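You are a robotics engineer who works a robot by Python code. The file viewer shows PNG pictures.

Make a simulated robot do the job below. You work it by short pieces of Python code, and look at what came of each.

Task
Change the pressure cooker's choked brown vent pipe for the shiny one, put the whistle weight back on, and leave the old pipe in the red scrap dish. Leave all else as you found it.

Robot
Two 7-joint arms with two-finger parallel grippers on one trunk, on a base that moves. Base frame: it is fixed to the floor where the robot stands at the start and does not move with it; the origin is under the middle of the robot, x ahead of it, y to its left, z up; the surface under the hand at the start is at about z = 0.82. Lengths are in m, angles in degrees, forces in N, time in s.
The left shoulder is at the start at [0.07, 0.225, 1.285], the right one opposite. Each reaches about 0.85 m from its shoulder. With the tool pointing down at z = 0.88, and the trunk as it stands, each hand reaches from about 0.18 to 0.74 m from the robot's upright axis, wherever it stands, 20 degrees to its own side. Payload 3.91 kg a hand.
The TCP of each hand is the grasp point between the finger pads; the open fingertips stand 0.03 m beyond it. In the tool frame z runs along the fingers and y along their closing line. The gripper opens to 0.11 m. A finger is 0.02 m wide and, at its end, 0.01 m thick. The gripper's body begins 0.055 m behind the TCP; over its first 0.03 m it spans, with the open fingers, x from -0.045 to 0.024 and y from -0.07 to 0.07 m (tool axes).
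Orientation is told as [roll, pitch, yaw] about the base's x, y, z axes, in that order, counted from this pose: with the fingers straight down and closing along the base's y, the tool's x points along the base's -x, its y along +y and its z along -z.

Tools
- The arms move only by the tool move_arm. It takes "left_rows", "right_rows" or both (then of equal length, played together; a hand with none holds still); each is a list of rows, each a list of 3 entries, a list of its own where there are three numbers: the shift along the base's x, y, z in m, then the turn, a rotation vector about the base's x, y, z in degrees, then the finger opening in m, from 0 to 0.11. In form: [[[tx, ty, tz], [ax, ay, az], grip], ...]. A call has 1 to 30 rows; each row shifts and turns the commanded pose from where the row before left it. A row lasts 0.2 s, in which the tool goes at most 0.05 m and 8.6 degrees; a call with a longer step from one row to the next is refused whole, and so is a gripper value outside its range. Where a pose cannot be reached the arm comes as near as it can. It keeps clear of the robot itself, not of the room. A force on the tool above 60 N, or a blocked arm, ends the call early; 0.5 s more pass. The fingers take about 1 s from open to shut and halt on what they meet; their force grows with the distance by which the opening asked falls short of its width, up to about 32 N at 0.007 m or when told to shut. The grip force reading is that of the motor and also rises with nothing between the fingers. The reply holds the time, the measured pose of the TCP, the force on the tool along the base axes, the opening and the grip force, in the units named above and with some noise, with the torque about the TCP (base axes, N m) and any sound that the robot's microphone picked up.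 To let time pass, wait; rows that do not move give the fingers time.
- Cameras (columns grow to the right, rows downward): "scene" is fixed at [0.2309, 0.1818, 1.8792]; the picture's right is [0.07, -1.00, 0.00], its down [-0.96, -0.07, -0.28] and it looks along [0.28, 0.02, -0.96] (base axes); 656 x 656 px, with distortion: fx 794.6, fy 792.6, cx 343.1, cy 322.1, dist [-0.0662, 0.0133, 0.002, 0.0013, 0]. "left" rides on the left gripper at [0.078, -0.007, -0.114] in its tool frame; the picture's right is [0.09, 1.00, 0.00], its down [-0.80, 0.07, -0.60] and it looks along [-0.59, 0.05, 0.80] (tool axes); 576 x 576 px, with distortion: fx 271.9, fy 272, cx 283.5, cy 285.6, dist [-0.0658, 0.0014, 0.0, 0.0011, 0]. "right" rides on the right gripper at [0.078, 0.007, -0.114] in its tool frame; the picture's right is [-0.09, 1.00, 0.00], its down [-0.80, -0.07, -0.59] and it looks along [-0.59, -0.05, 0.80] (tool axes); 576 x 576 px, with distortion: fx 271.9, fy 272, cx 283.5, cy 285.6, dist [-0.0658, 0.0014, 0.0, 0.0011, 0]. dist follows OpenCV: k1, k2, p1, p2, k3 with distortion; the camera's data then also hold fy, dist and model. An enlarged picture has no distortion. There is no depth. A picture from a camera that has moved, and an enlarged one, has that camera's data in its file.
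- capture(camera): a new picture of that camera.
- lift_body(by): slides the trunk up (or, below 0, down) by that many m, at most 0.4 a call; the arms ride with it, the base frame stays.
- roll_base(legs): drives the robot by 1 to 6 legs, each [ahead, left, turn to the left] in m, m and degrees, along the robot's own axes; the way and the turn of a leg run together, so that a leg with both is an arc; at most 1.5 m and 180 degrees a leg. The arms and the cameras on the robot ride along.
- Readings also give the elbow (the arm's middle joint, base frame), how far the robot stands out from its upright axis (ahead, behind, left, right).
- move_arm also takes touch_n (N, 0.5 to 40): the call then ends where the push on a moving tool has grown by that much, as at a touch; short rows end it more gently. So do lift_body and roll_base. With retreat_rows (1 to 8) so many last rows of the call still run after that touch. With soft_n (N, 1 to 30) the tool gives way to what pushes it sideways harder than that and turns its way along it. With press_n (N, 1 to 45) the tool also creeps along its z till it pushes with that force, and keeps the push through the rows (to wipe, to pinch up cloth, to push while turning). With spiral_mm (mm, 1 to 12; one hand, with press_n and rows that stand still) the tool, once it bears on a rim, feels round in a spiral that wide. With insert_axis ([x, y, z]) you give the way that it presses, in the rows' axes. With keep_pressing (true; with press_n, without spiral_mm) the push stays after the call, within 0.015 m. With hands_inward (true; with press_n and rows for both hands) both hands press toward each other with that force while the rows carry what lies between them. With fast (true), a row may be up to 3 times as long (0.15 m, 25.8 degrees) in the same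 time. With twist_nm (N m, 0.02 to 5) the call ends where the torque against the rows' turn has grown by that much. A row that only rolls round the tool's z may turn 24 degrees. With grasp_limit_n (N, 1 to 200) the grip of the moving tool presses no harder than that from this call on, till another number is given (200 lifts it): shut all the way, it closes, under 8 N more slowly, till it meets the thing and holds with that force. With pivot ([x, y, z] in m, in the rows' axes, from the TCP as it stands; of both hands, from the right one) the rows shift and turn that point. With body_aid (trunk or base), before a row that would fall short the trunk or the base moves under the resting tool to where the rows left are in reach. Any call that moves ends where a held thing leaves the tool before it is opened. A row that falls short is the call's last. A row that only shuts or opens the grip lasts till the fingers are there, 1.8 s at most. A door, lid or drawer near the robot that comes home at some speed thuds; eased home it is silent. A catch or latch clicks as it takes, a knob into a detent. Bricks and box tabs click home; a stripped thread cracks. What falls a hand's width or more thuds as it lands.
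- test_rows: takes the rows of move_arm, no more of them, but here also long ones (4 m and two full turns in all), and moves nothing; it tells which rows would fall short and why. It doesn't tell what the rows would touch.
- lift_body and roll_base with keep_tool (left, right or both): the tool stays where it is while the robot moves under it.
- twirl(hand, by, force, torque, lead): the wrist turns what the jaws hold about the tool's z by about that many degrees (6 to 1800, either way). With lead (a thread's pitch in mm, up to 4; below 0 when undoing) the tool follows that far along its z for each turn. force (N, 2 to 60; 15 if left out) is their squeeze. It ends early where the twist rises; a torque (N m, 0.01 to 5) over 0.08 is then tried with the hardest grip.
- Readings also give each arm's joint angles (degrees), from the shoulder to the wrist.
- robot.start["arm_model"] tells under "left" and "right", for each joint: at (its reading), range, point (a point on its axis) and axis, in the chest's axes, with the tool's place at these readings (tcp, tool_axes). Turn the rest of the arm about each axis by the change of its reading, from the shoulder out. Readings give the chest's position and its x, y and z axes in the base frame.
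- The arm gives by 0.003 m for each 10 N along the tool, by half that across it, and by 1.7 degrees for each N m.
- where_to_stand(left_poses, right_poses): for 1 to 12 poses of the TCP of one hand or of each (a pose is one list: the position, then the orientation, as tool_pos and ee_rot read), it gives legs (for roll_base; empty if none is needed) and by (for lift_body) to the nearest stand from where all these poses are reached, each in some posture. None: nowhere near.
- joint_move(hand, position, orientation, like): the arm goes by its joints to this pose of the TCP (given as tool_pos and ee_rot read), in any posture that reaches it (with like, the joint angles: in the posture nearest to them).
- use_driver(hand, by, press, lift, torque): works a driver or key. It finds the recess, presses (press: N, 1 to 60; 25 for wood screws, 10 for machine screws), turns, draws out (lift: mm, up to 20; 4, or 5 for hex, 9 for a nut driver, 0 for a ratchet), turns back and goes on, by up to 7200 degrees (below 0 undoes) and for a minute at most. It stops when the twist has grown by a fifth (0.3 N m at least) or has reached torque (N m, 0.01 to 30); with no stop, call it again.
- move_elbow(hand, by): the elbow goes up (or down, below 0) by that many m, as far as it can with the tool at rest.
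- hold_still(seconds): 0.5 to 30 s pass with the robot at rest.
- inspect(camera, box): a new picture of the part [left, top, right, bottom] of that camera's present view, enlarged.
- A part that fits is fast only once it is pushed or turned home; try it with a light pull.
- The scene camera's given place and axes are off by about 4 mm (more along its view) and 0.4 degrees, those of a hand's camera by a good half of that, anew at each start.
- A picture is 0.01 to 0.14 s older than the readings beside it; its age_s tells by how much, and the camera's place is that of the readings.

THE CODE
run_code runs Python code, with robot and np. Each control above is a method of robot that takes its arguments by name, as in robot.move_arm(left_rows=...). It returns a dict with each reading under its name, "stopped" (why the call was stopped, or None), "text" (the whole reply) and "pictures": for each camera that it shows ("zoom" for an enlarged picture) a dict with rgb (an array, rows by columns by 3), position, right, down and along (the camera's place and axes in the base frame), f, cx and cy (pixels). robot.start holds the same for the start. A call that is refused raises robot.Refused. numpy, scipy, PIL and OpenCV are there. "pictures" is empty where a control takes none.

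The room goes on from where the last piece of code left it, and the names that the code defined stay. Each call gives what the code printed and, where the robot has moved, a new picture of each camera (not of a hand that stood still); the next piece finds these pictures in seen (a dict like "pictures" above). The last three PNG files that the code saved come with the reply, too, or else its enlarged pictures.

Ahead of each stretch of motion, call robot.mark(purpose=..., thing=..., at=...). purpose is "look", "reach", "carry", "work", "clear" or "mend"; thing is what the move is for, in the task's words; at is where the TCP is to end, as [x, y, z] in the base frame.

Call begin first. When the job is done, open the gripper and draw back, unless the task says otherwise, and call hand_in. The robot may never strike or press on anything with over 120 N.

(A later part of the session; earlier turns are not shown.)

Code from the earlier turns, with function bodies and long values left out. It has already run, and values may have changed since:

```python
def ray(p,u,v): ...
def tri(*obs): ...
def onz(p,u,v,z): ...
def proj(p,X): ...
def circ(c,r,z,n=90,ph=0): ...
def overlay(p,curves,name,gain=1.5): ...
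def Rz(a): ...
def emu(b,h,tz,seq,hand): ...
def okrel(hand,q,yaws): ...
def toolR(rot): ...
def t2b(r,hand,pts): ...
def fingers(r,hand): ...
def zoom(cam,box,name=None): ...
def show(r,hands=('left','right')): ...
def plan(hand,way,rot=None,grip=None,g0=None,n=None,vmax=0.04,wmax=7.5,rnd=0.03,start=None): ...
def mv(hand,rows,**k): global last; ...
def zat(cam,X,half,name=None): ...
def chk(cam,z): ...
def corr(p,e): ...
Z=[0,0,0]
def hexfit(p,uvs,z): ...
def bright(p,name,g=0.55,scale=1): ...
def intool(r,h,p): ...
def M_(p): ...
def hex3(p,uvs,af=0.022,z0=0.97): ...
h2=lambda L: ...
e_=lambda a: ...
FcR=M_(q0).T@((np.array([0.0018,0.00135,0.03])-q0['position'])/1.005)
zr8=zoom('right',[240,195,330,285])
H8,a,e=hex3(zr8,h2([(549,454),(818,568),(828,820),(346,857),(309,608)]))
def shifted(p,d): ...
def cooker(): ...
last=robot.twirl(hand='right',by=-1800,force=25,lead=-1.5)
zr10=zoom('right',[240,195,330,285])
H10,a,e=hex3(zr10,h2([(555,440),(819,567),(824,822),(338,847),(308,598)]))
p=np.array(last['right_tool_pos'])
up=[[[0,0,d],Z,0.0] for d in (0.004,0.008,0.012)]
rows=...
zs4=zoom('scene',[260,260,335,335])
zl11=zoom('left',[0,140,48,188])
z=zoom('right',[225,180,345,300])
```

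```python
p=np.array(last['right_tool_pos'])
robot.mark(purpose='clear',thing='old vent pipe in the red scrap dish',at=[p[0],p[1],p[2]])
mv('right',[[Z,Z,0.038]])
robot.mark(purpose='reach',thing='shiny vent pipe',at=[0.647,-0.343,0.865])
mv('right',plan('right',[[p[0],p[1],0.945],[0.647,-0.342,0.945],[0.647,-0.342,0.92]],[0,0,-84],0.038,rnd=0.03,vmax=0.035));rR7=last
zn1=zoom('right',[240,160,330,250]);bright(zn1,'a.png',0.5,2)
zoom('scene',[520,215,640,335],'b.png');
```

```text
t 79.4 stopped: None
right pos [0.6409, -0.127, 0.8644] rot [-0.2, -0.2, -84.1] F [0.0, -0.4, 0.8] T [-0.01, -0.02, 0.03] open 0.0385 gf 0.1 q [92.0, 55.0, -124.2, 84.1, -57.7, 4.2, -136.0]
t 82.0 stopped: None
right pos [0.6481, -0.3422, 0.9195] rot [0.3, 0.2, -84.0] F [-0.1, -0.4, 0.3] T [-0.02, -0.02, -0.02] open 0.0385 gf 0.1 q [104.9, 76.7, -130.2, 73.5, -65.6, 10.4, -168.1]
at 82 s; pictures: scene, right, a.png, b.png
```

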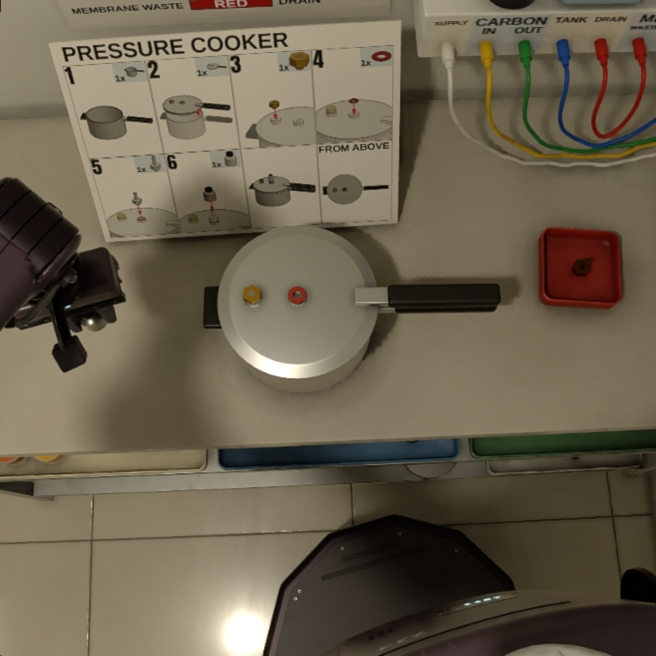

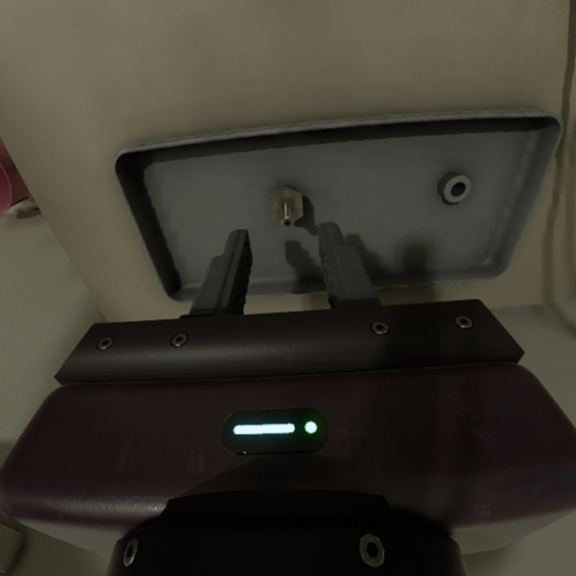

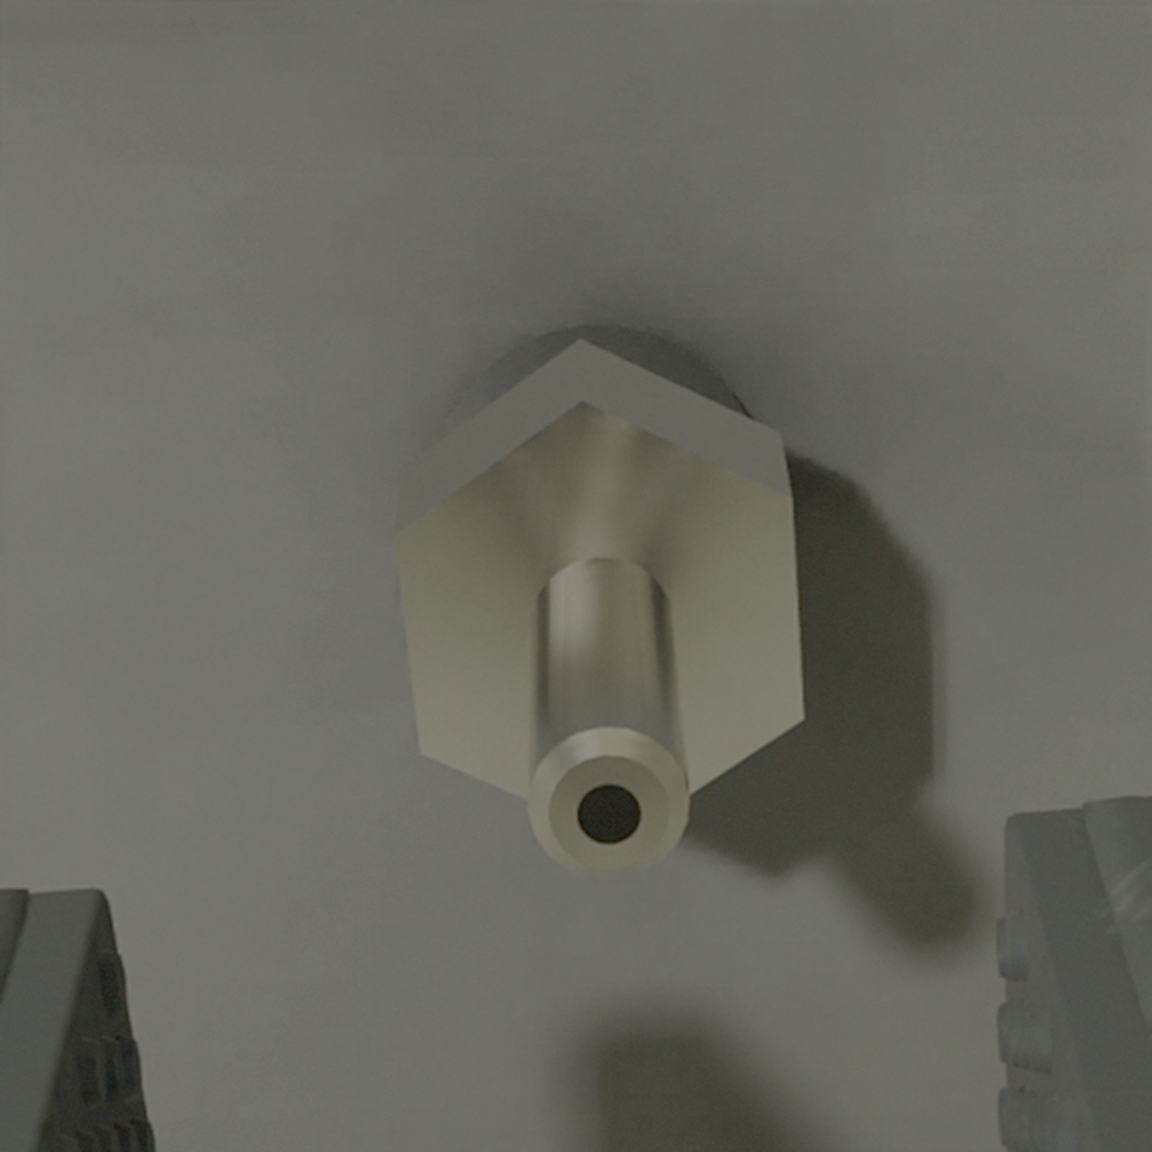

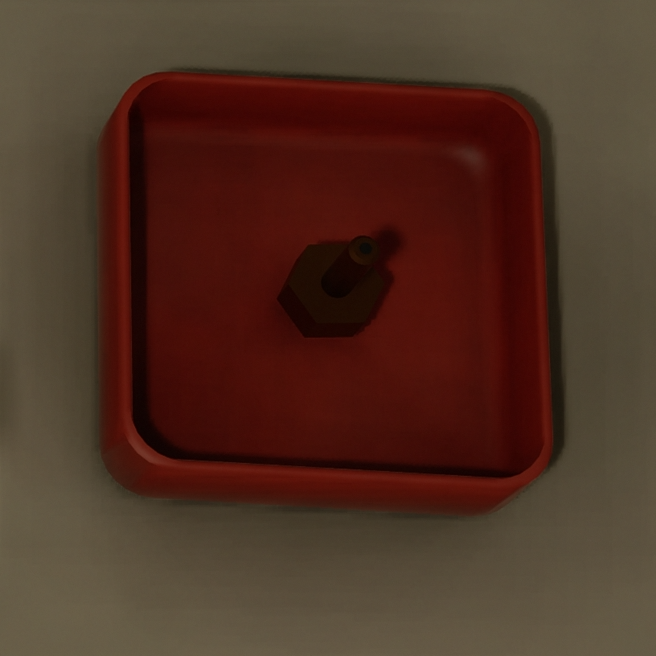

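```python
bright(zoom('right',[425,160,485,220]),'b.png',0.6)
Hn,a,e=hex3(zn1,h2([(582,401),(792,497),(804,718),(420,754),(396,532)]),z0=0.845)
d=Hn-zn1['position']-M_(zn1)@FcR;print(Hn,a,e,d, onz(zn1,*h2([(609,814)])[0],Hn[2]+0.026))
tg=np.array(last['right_tool_pos'])+d+[0,0,-0.0098];print(tg)
assert 0.858<tg[2]<0.872
robot.mark(purpose='reach',thing='shiny vent pipe',at=tg.tolist())
mv('right',plan('right',[tg+[0,0,0.03],tg],None,0.033,vmax=0.015));rR8=last
zn2=zoom('right',[240,195,330,285]);bright(zn2,'a.png',0.5,2)
```

```text
[ 0.6507 -0.3352  0.8484] 36.27480306363721 0.13193100481562192 [ 0.002   0.005  -0.0416] [ 0.6507 -0.3351  0.8744]
[ 0.6501 -0.3372  0.8681]
t 83.7 stopped: None
right pos [0.648, -0.3382, 0.8664] rot [0.2, 0.2, -84.0] F [-0.1, 0.1, -0.7] T [0.02, -0.04, -0.01] open 0.0326 gf 0.0 q [95.0, 72.0, -130.6, 69.7, -55.9, 13.3, -164.8]
at 84 s; pictures: scene, right, b.png, a.png
```

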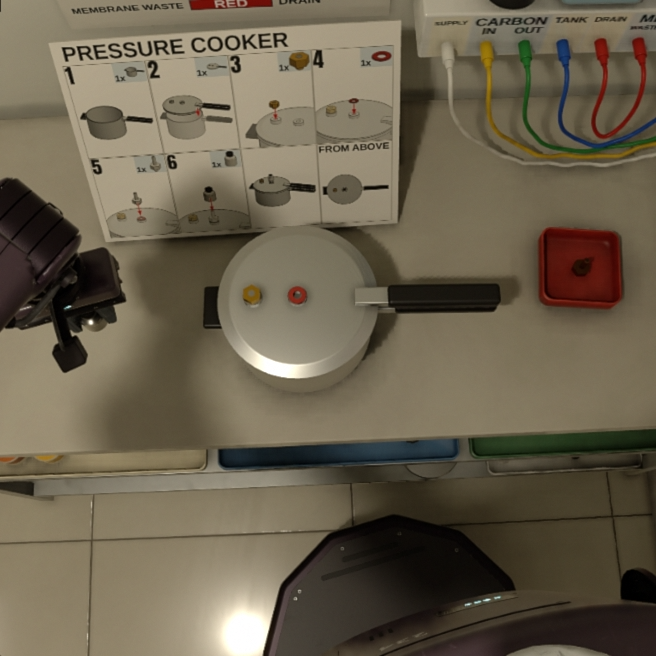

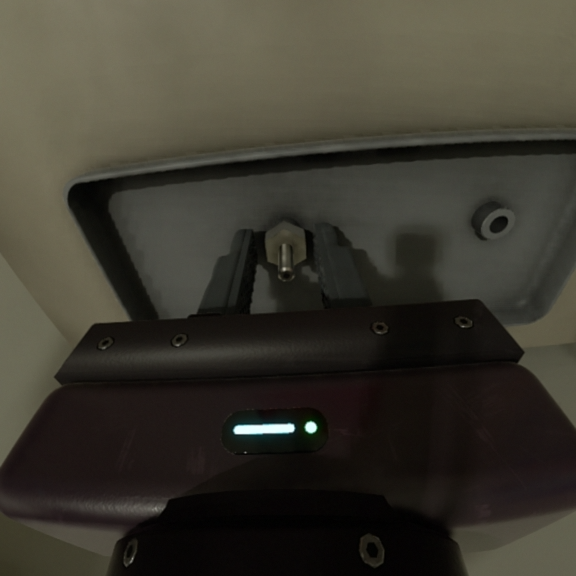

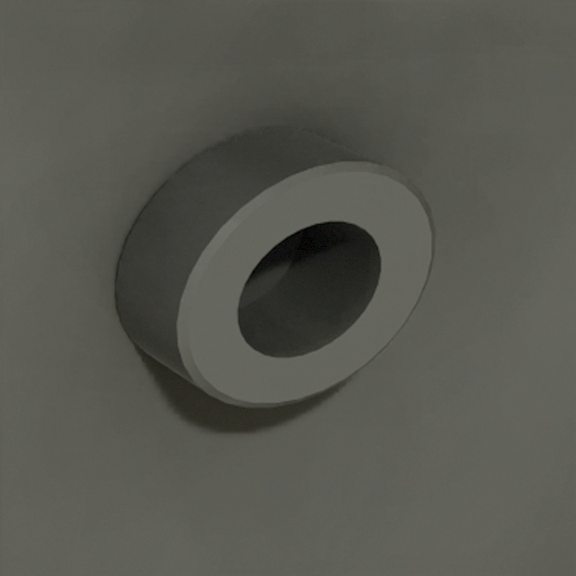

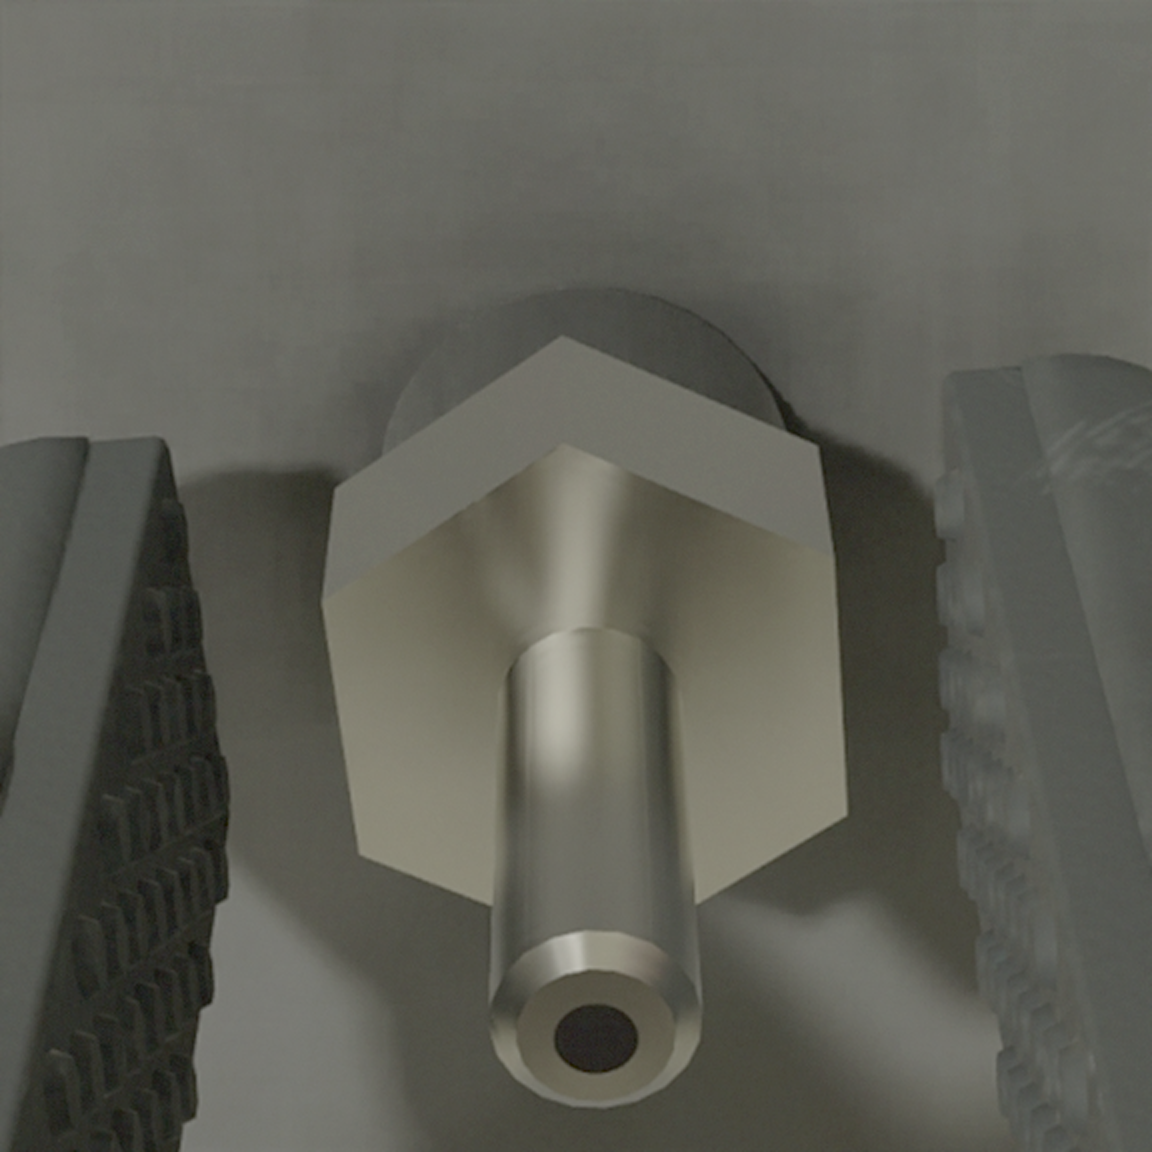

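```python
Hn,a,e=hex3(zn2,h2([(563,444),(835,558),(848,814),(359,854),(322,601)]),z0=0.845)
d=Hn-zn2['position']-M_(zn2)@FcR;print(Hn,a,e,d,Rz(84)@d)
dd=d-Rz(-84)@np.array([0.0002,0.0001,0.0102]);print(dd)
assert np.linalg.norm(dd)<0.003
mv('right',[[dd.tolist(),Z,0.033],[Z,Z,0.0]]);rR9=last
if 0.021<last['right_opening']<0.025:
    robot.mark(purpose='carry',thing='shiny vent pipe',at=[0.5327,0.2553,1.0])
    mv('right',[[[0,0,0.004],Z,0.0]]+[[[0,0,0.005],Z,0.0]]*3,touch_n=6)
zn3=zoom('right',[240,195,330,285]);bright(zn3,'a.png',0.5,2)
```

```text
[ 0.6503 -0.3335  0.8483] 36.42511853531593 0.07434263021133258 [0.0008 0.0005 0.0111] [-0.0004  0.0009  0.0111]
[0.0007 0.0007 0.0009]
t 84.6 stopped: None
right pos [0.6504, -0.337, 0.869] rot [0.1, 0.2, -84.0] F [0.1, -0.4, -0.4] T [0.0, 0.02, -0.01] open 0.0236 gf 31.7 q [95.2, 71.9, -130.6, 69.6, -56.1, 13.4, -164.8]
t 85.8 stopped: None
right pos [0.6495, -0.3363, 0.888] rot [0.2, 0.2, -83.9] F [0.1, 0.1, 0.6] T [-0.02, 0.01, -0.02] open 0.0236 gf 31.3 q [98.4, 73.6, -129.9, 71.2, -59.8, 12.2, -165.9]
at 86 s; pictures: scene, right, a.png
```

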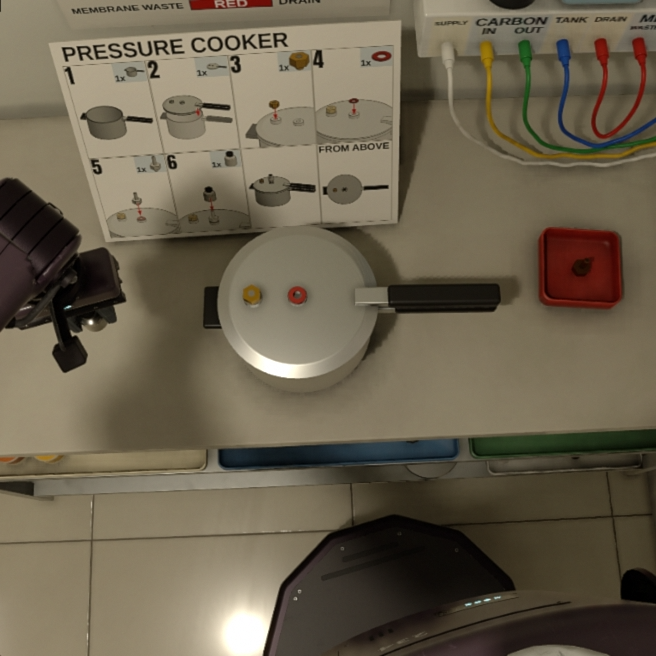

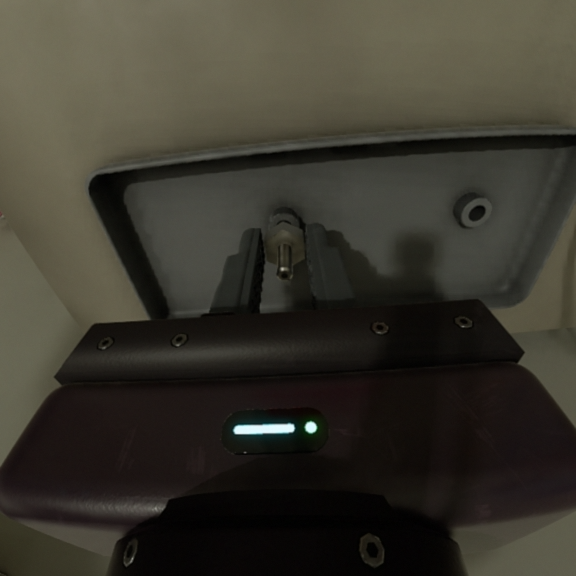

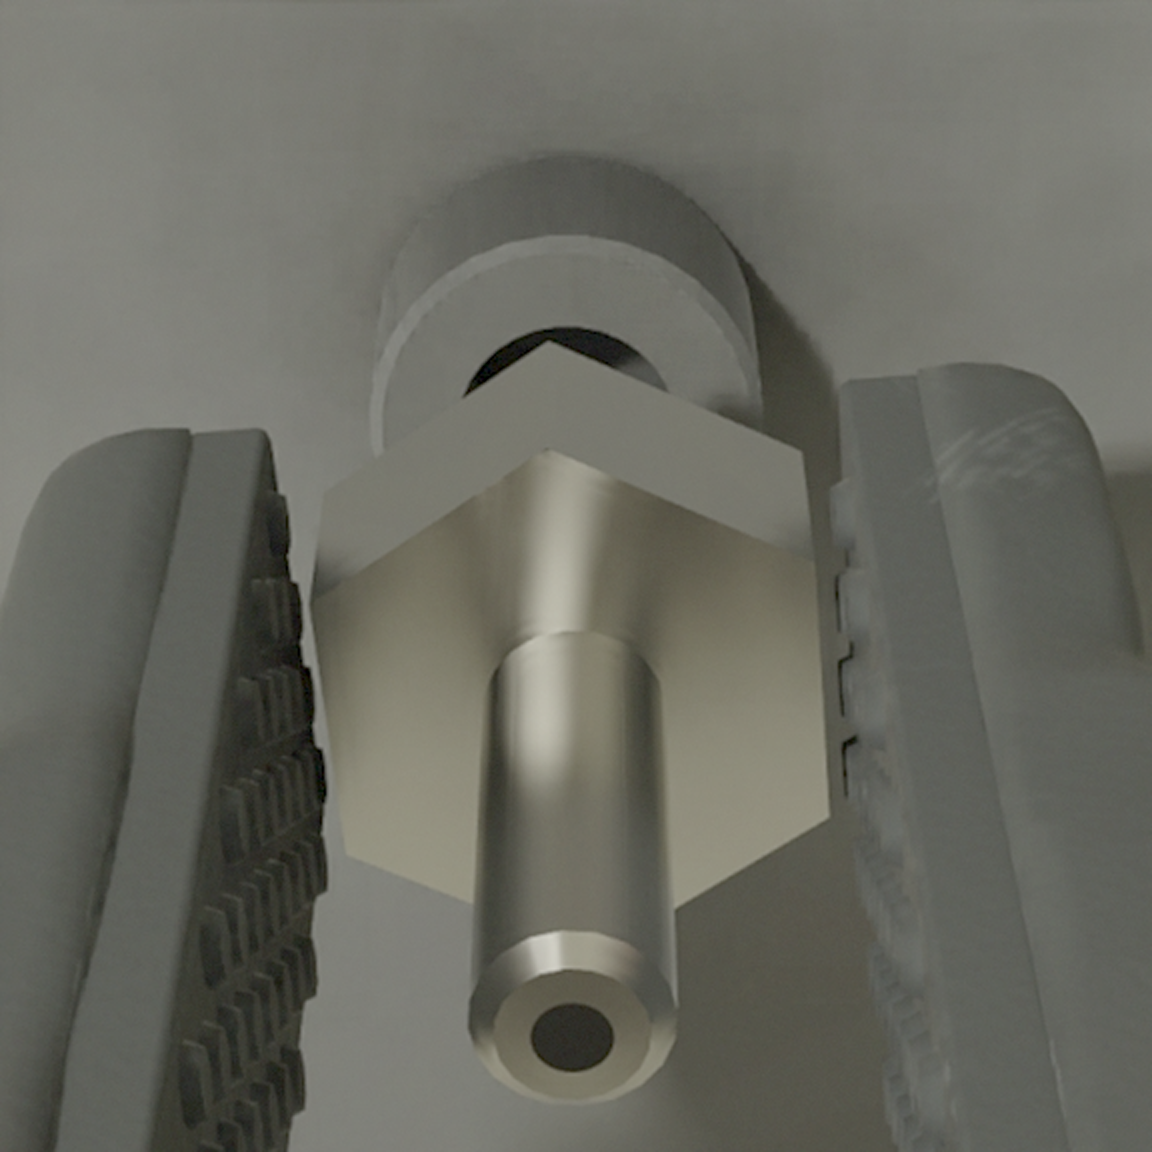

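```python
Hn,a,e=hex3(zn3,h2([(548,449),(817,563),(830,817),(345,856),(309,604)]),z0=0.865)
print(Hn,a,e,Rz(84)@(Hn-zn3['position']-M_(zn3)@FcR),onz(zn3,*h2([(572,1037)])[0],Hn[2]+0.026))
HcN=M_(zn3).T@(Hn-zn3['position'])
p=np.array(last['right_tool_pos'])
rows=plan('right',[[p[0],p[1],0.95],[0.59,-0.08,1.05],[0.5327,0.2553,1.05],[0.5327,0.2553,1.012]],[0,0,-15],0.0,rnd=0.05,vmax=0.045)
t=robot.test_rows(right_rows=rows)['text'];print(len(rows),t)
if t.startswith('every'):
    mv('right',rows);rR10=last
    zn4=zoom('right',[240,185,330,275]);bright(zn4,'a.png',0.6,2)
    zl12=zoom('left',[0,140,48,188]);bright(zl12,'b.png',0.6)
    zs5=zoom('scene',[260,260,335,335]);bright(zs5,'c.png',0.6)
```

```text
[ 0.6499 -0.3329  0.8677] 36.23211471446385 0.05423156035277987 [0.0002 0.0002 0.0101] [ 0.6497 -0.3325  0.8937]
18 every row is in reach
t 90.6 stopped: None
right pos [0.5348, 0.2549, 1.0119] rot [-0.1, -0.2, -14.9] F [0.6, 0.9, -0.8] T [0.03, -0.02, -0.03] open 0.0236 gf 32.3 q [109.8, 0.0, -121.2, 77.6, -63.3, 25.5, -156.8]
at 91 s; pictures: scene, right, a.png, b.png, c.png
```

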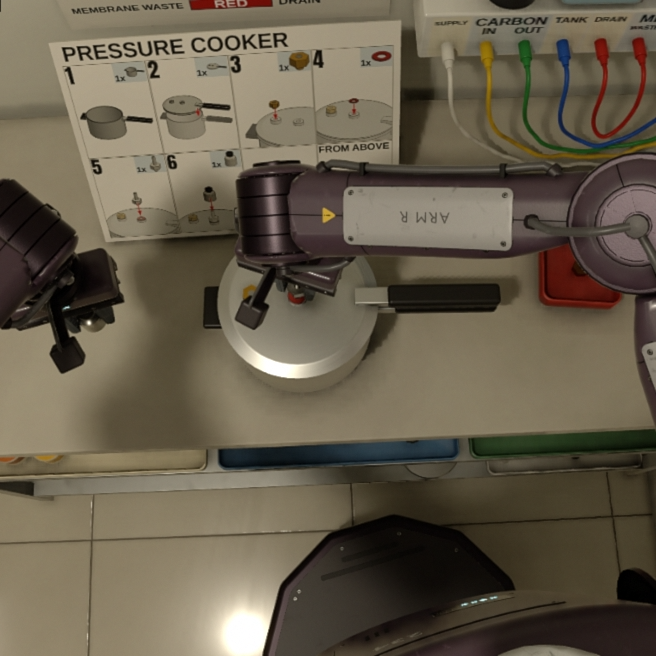

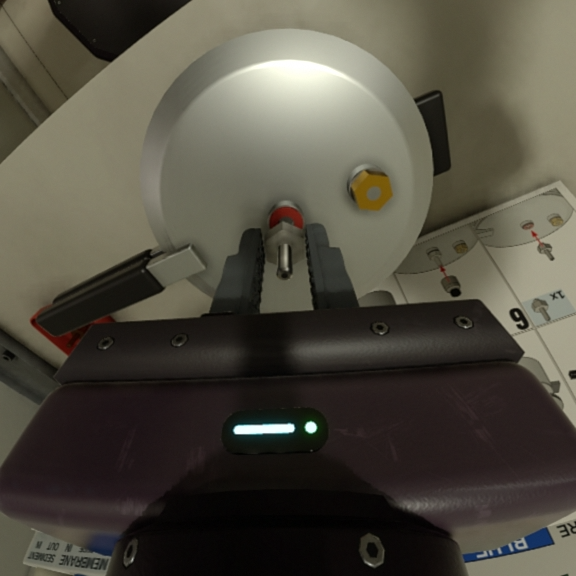

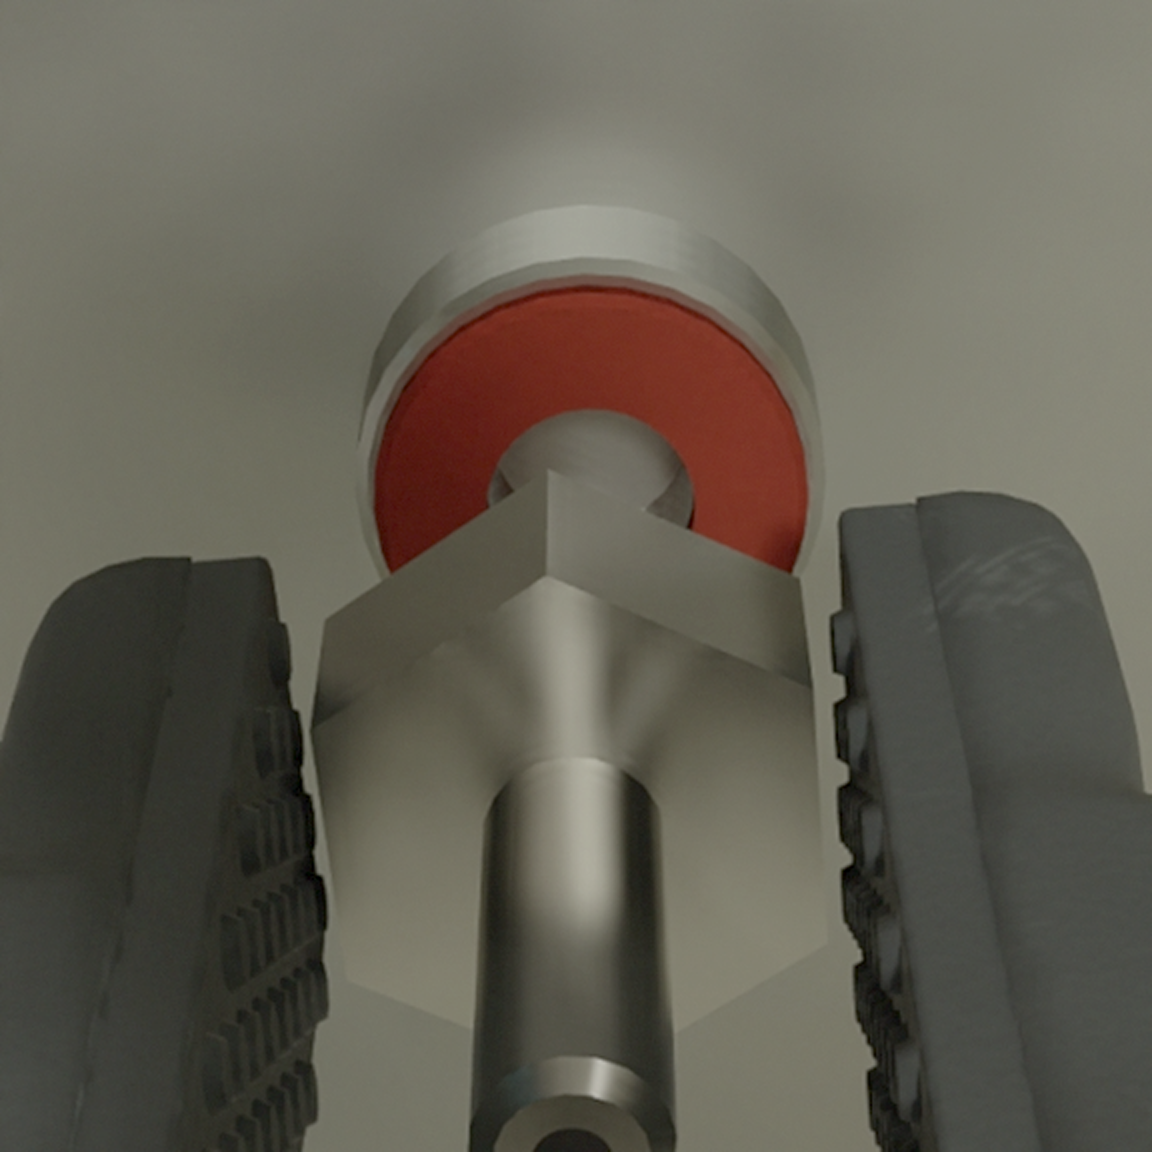

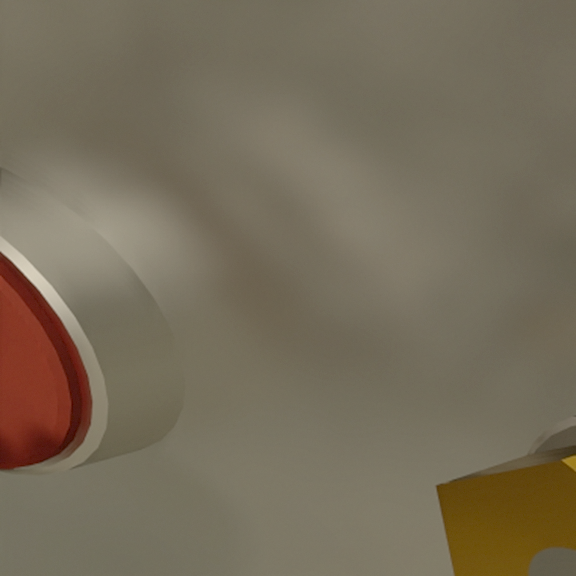

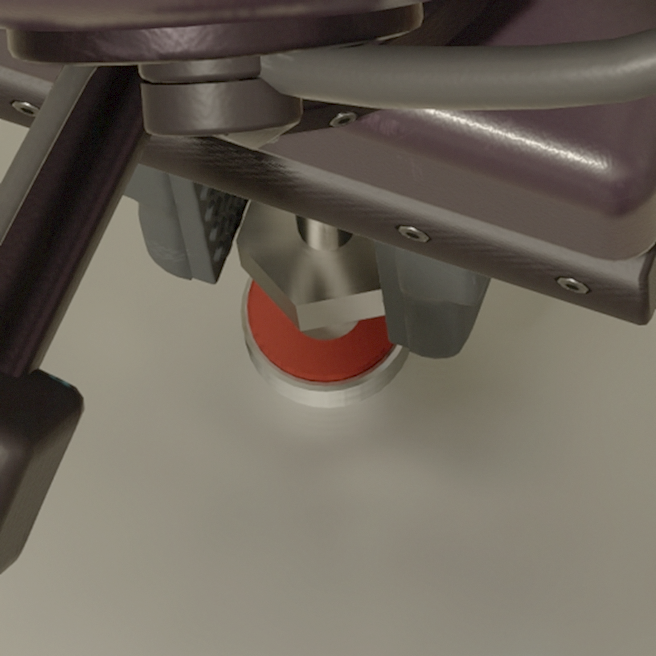

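```python
def circfit(P):
    P=np.array(P)[:,:2];s=np.linalg.lstsq(np.c_[2*P,np.ones(len(P))],(P**2).sum(1),rcond=None)[0]
    r=np.sqrt(s[2]+s[0]**2+s[1]**2);return s[:2],r,np.abs(np.linalg.norm(P-s[:2],axis=1)-r).max()
def rededges(p,c,angs,rmax=140):
    from scipy.ndimage import map_coordinates,gaussian_filter
    im=p['rgb'].astype(float);red=gaussian_filter(im[...,0],.7)/(gaussian_filter(im[...,1],.7)+3)
    I=[];O=[]
    for a in np.radians(angs):
        r=np.arange(15,rmax,0.25);u=c[0]+r*np.cos(a);v=c[1]-r*np.sin(a)
        m=np.where(map_coordinates(red,[v,u],order=1)>1.7)[0]
        if len(m): I.append((u[m[0]],v[m[0]]));O.append((u[m[-1]],v[m[-1]]))
    return I,O
Hn=zn4['position']+M_(zn4)@HcN
I,O=rededges(zn4,(295,250),np.arange(0,181,6))
for dz in [0.031,0.032,0.033]:
    ci=circfit([onz(zn4,*q,Hn[2]-dz) for q in I]);co=circfit([onz(zn4,*q,Hn[2]-dz-0.0015) for q in O])
    print(dz,ci[0]-Hn[:2],ci[1:],co[0]-Hn[:2],co[1:])
I2,O2=rededges(zr10,(290,235),np.arange(15,170,6))
for dz in [0.024,0.025]:
    co=circfit([onz(zr10,*q,H10[2]-dz-0.0015) for q in O2]);print('old',dz,co[0]-H10[:2],co[1:])
# boss base fit: the same in the seated picture and now
for p_,H_,dz,pts in [(zr8,H8,0.022,[(340,405),(420,315),(575,265),(720,310),(800,400)]),(zn4,Hn,0.042,[(375,350),(450,255),(590,204),(730,252),(805,340)])]:
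    c_=circfit([onz(p_,*q,H_[2]-dz) for q in h2(pts)]);print(c_[0]-H_[:2],c_[1:])
print(Hn,[M_(z).T@[0,0,1] for z in (zr8,zr10,zn3,zn4)])
# scene: old seated hex centre against the new hex's corner
print(onz(zs5,297,304,0.990)+0.0127*e_(-14.7),onz(zs5,301,333,0.978)+0.0127*e_(-14.7),onz(zs4,325.5,304,0.958))
```

```text
0.031 [-0.0017  0.0015] (np.float64(0.005272400331302439), np.float64(3.985314013948884e-05)) [-0.0017  0.0016] (np.float64(0.01114469612051044), np.float64(8.677482372091393e-05))
0.032 [-0.0013  0.0014] (np.float64(0.005304286707191323), np.float64(4.0094163618272644e-05)) [-0.0013  0.0014] (np.float64(0.011211490972803512), np.float64(8.729490175245908e-05))
0.033 [-0.0008  0.0012] (np.float64(0.0053361730831494765), np.float64(4.0335187062918824e-05)) [-0.0009  0.0013] (np.float64(0.011278285825112708), np.float64(8.781497976100179e-05))
old 0.024 [0.0001 0.0003] (np.float64(0.011177472938379382), np.float64(3.513517723689741e-05))
old 0.025 [0.0005 0.0002] (np.float64(0.011247296052654223), np.float64(3.5354658640511516e-05))
[0.0003 0.0004] (np.float64(0.01246556951930314), np.float64(8.199530855045219e-05))
[-0.001   0.0014] (np.float64(0.012423610558483646), np.float64(0.00011776061625769912))
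[0.5317 0.2549 0.992 ] [array([ 0.0012,  0.5956, -0.8032]), array([-0.0077,  0.5888, -0.8083]), array([-0.0001,  0.5913, -0.8064]), array([-0.0027,  0.5955, -0.8033])]
[0.5316 0.2581 0.99  ] [0.5314 0.2582 0.978 ] [0.53   0.2602 0.958 ]
at 91 s; pictures: none, as the robot has not moved
```

```python
robot.mark(purpose='carry',thing='shiny vent pipe',at=[0.5333,0.256,0.998])
mv('right',[[[-0.0010,0.0008,-0.003],Z,0.0],[[-0.0004,0.0004,-0.003],Z,0.0],[[0,0,-0.001],Z,0.0]])
def holeoff(dz0):
    z=zoom('right',[240,185,330,275]);Hn=z['position']+M_(z)@HcN
    c=proj(z,Hn-[0,0,dz0])
    I,O=rededges(z,c,np.arange(15,170,6))
    for dz in [dz0-0.001,dz0,dz0+0.001]:
        co=circfit([onz(z,*q,Hn[2]-dz-0.0015) for q in O]);print(round(dz,4),co[0]-Hn[:2],round(co[1],5),round(co[2],5))
    print(Hn);return z
zn5=holeoff(0.025);bright(zn5,'a.png',0.6,2)
zs6=zoom('scene',[260,260,335,335]);bright(zs6,'c.png',0.6)
```

```text
t 91.8 stopped: None
right pos [0.5315, 0.2561, 1.0041] rot [-0.2, -0.1, -14.9] F [-0.9, -0.4, -0.5] T [0.01, 0.01, 0.0] open 0.0236 gf 32.0 q [109.0, -0.5, -121.4, 77.5, -62.9, 24.9, -156.4]
0.024 [ 0.0006 -0.0001] 0.01103 0.00017
0.025 [ 0.001  -0.0002] 0.0111 0.00017
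0.026 [ 0.0015 -0.0004] 0.01116 0.00017
[0.5281 0.2582 0.9856]
at 92 s; pictures: scene, right, a.png, c.png
```

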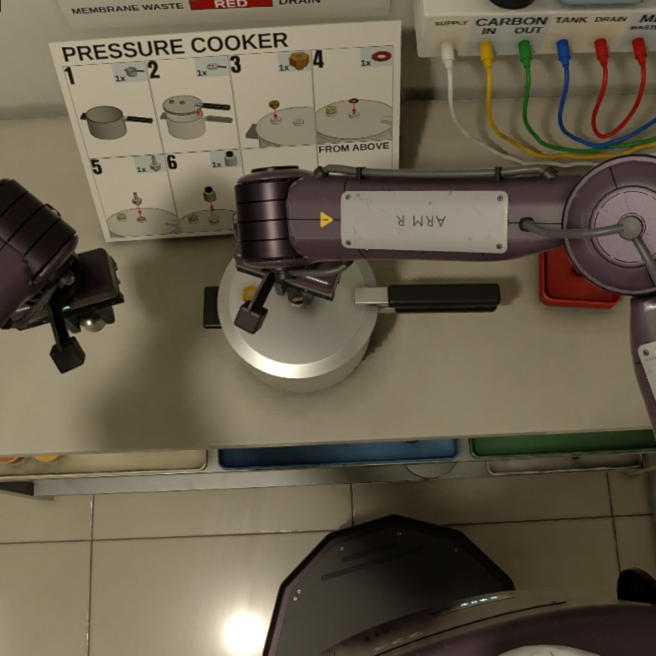

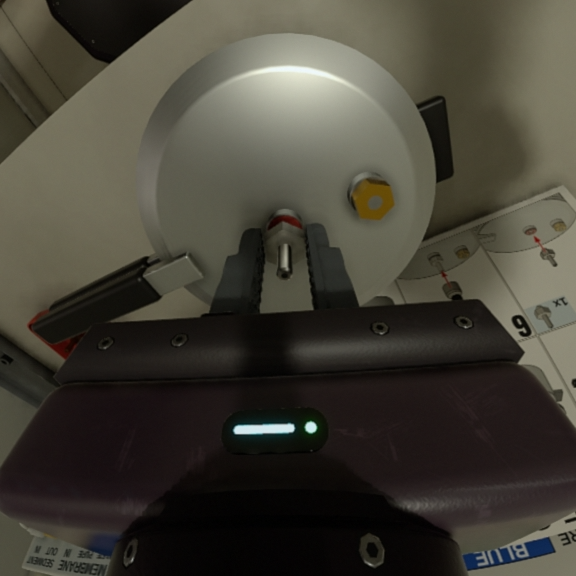

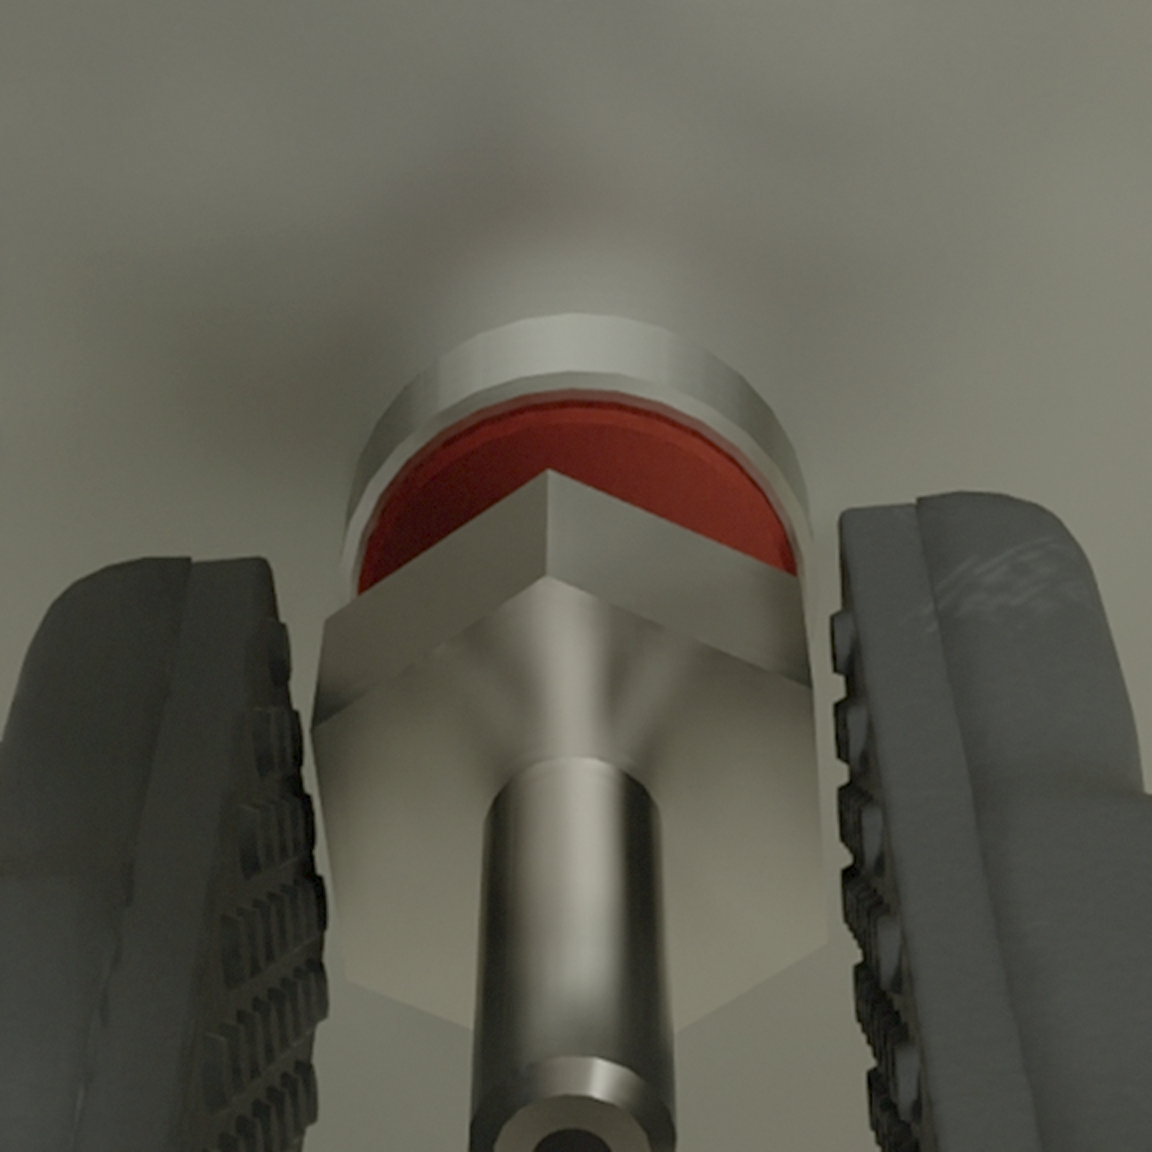

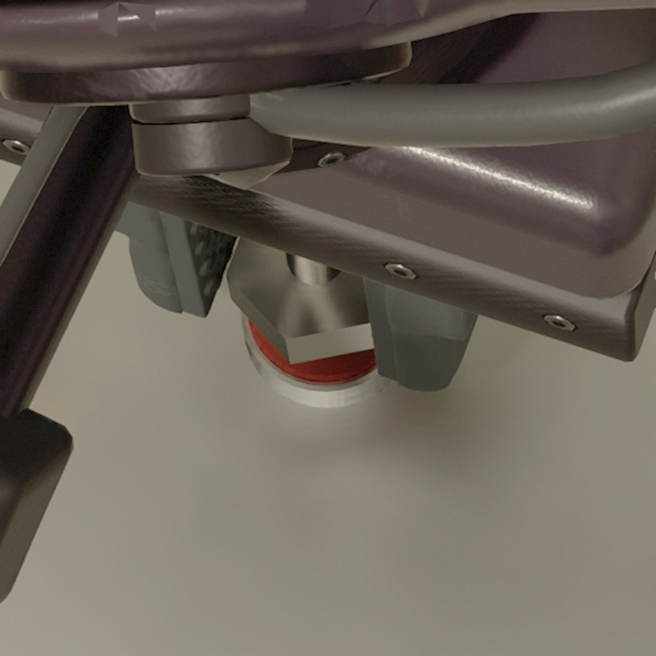

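```python
mv('right',[[[0.0007,-0.0002,-0.0005],Z,0.0]]+[[[0,0,-0.001],Z,0.0]]*8,touch_n=3)
zn6=holeoff(0.0122+last['right_tool_pos'][2]-0.9922);bright(zn6,'a.png',0.6,2)
zl13=zoom('left',[0,140,48,188]);bright(zl13,'b.png',0.6)
print(last['text'])
```

```text
t 93.8 stopped: stopped in row 7 (right hand): the force on the tool changed by as much as was asked; the commanded pose now lies on the row's line, as far along as the tool got
right pos [0.5319, 0.2553, 1.0001] rot [-0.2, -0.1, -14.9] F [0.4, -0.3, -0.9] T [-0.02, 0.0, 0.06] open 0.0236 gf 32.0 q [108.4, -0.6, -121.8, 77.1, -62.5, 24.6, -156.5]
0.0191 [ 0.     -0.0002] 0.01109 0.00015
0.0201 [ 0.0005 -0.0004] 0.01116 0.00015
0.0211 [ 0.001  -0.0005] 0.01123 0.00015
[0.53   0.2581 0.9797]
t: 93.8
left_tool_pos: [0.4655, 0.4785, 1.0546]
left_ee_rot: [0.0, 0.1, 19.9]
left_ft_force: [-0.9, 0.6, -0.9]
left_wrist_torque: [0.03, 0.0, -0.01]
left_opening: 0.0286
left_grasp_force: 15.6
left_joint angles: [-54.4, 144.5, 42.1, 93.8, -62.9, 26.3, 142.6]
left_elbow: [0.188, 0.5181, 1.4227]
right_tool_pos: [0.5319, 0.2553, 1.0001]
right_ee_rot: [-0.2, -0.1, -14.9]
right_ft_force: [0.4, -0.3, -0.9]
right_wrist_torque: [-0.02, 0.0, 0.06]
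right_opening: 0.0236
right_grasp_force: 32.0
right_joint angles: [108.4, -0.6, -121.8, 77.1, -62.5, 24.6, -156.5]
right_elbow: [0.4621, -0.01, 1.3702]
right joints allow a turn about the tool's z of: [340.0, -30.0]
trunk travel left (down, up): [-0.782, 0.158]
robot x, y, heading: [0.054, 0.0603, 19.8]
stands out: [0.583, 0.265, 0.472, 0.288]
chest position: [0.0607, 0.0615, 1.2865]
chest axes: [[0.9398, 0.3418, -0.0049], [-0.3418, 0.9398, -0.0014], [0.0041, 0.003, 1.0]]
stopped in row 7 (right hand): the force on the tool changed by as much as was asked; the commanded pose now lies on the row's line, as far along as the tool got
at 94 s; pictures: scene, right, a.png, b.png
```

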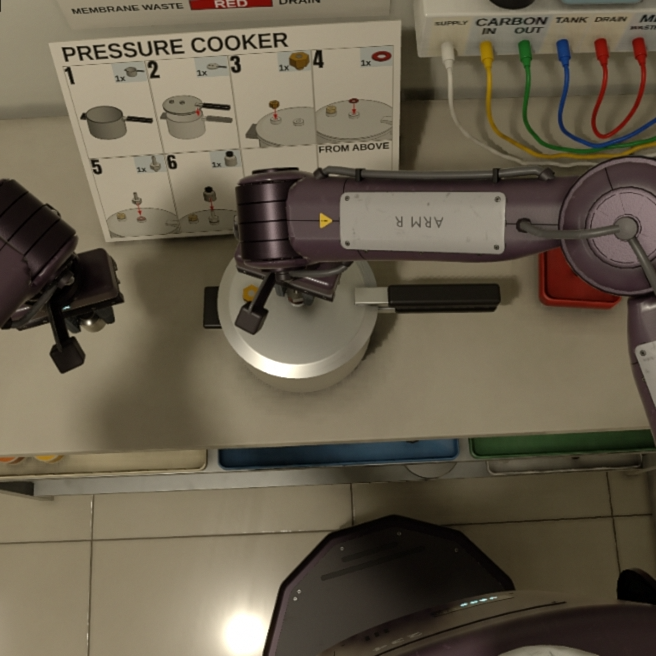

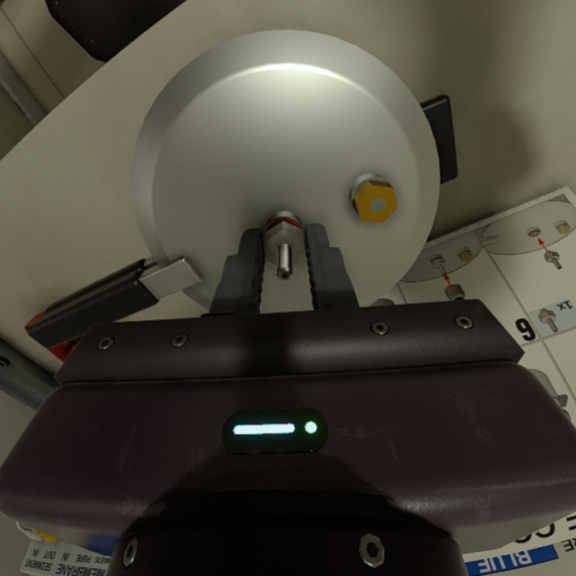

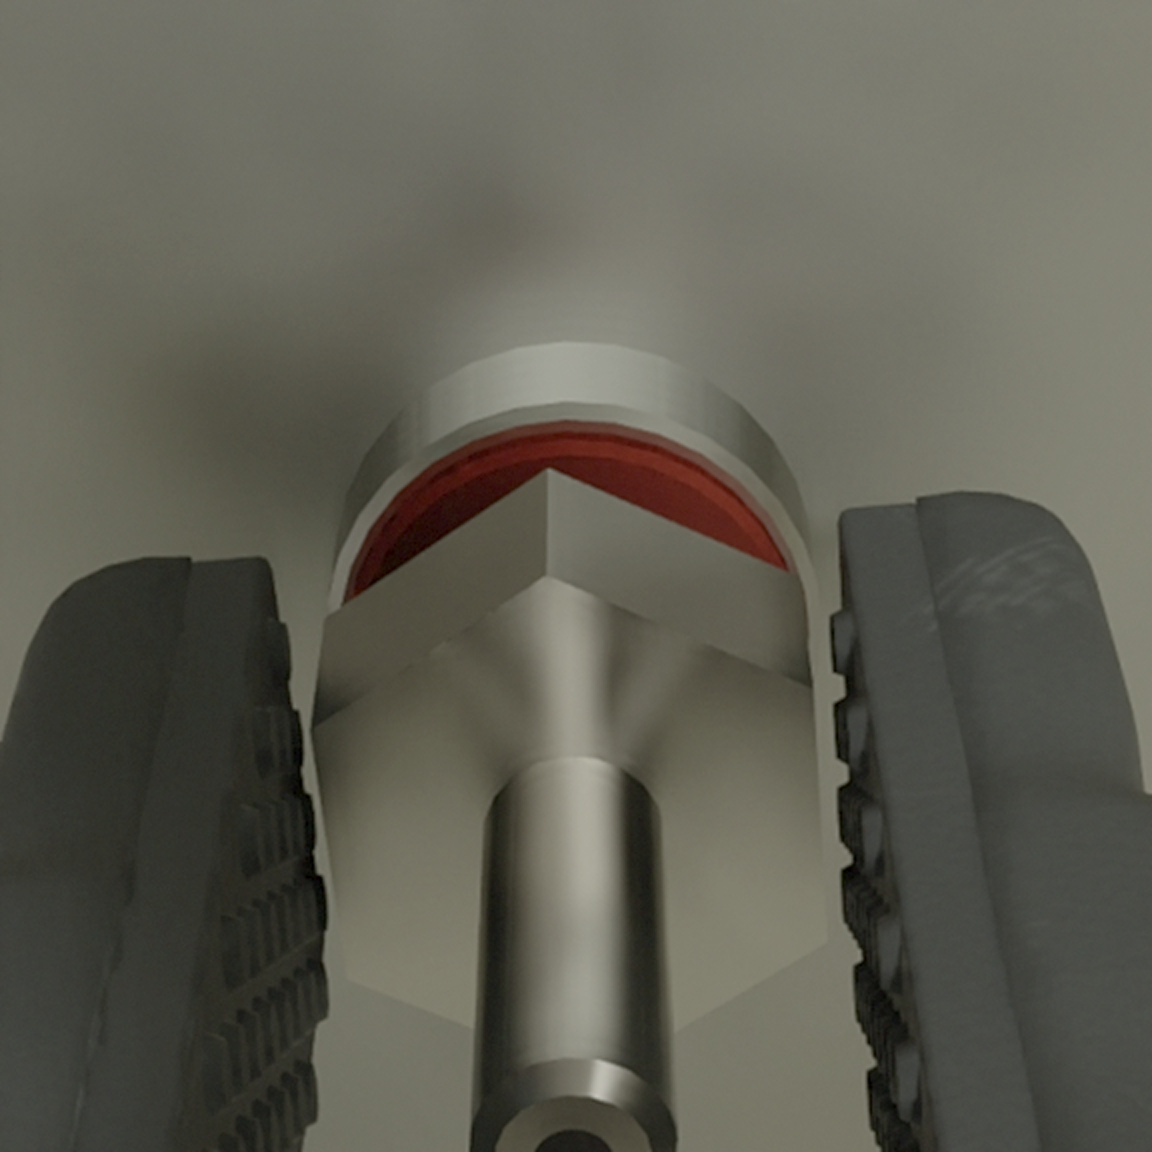

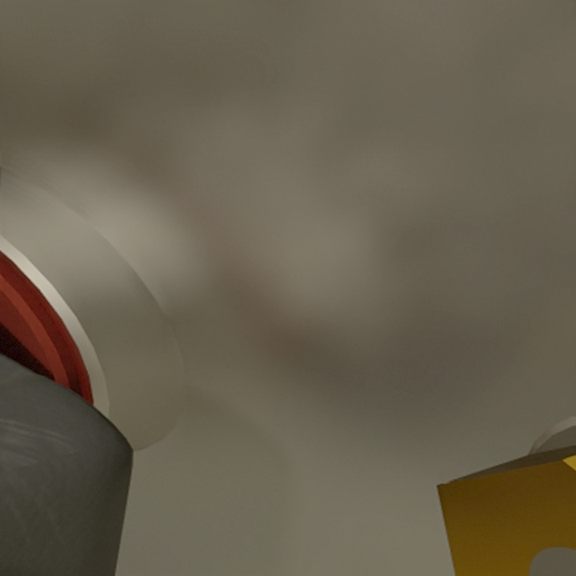

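```python
robot.mark(purpose='work',thing='shiny vent pipe',at=[0.5325,0.2552,0.9922])
rows=[[Z,[0,0,-8],0.0],[Z,[0,0,-14],0.0]]+[[Z,[0,0,-19],0.0]]*14+[[Z,[0,0,-12],0.0]]
print(robot.test_rows(right_rows=rows)['text'])
mv('right',rows,press_n=5,twist_nm=0.25)
print(last['text']);cooker()
zn7=holeoff(0.0122+last['right_tool_pos'][2]-0.9922);bright(zn7,'a.png',0.6,2)
zl13=zoom('left',[0,140,48,188]);bright(zl13,'b.png',0.6)
```

```text
every row is in reach
t 97.5 stopped: None
right pos [0.5332, 0.2548, 0.9968] rot [-0.1, 0.1, 45.1] F [1.1, -3.2, 7.1] T [-0.02, 0.02, 0.01] open 0.0236 gf 31.7 q [90.5, 4.1, -95.2, 69.5, -85.3, 1.9, 130.2]
t: 97.5
left_tool_pos: [0.4653, 0.478, 1.0548]
left_ee_rot: [0.1, 0.1, 19.9]
left_ft_force: [0.7, 0.5, -1.9]
left_wrist_torque: [0.0, -0.01, 0.03]
left_opening: 0.0286
left_grasp_force: 16.2
left_joint angles: [-54.5, 144.5, 42.1, 93.7, -62.8, 26.4, 142.5]
left_elbow: [0.188, 0.5181, 1.4227]
right_tool_pos: [0.5332, 0.2548, 0.9968]
right_ee_rot: [-0.1, 0.1, 45.1]
right_ft_force: [1.1, -3.2, 7.1]
right_wrist_torque: [-0.02, 0.02, 0.01]
right_opening: 0.0236
right_grasp_force: 31.7
right_joint angles: [90.5, 4.1, -95.2, 69.5, -85.3, 1.9, 130.2]
right_elbow: [0.4825, -0.0318, 1.2911]
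right joints allow a turn about the tool's z of: [40.0, -330.0]
trunk travel left (down, up): [-0.782, 0.158]
robot x, y, heading: [0.0539, 0.0603, 19.8]
stands out: [0.582, 0.265, 0.471, 0.293]
chest position: [0.0597, 0.0597, 1.2854]
chest axes: [[0.9398, 0.3418, -0.0043], [-0.3418, 0.9398, -0.0006], [0.0038, 0.002, 1.0]]
handle end shift mm (right,down) -0.208 0.0 0.999
0.0158 [-0.0001 -0.    ] 0.01143 0.00021
0.0168 [0.0003 0.0003] 0.0115 0.00021
0.0178 [0.0006 0.0006] 0.01158 0.00021
[0.5305 0.253  0.9784]
at 98 s; pictures: scene, right, a.png, b.png
```

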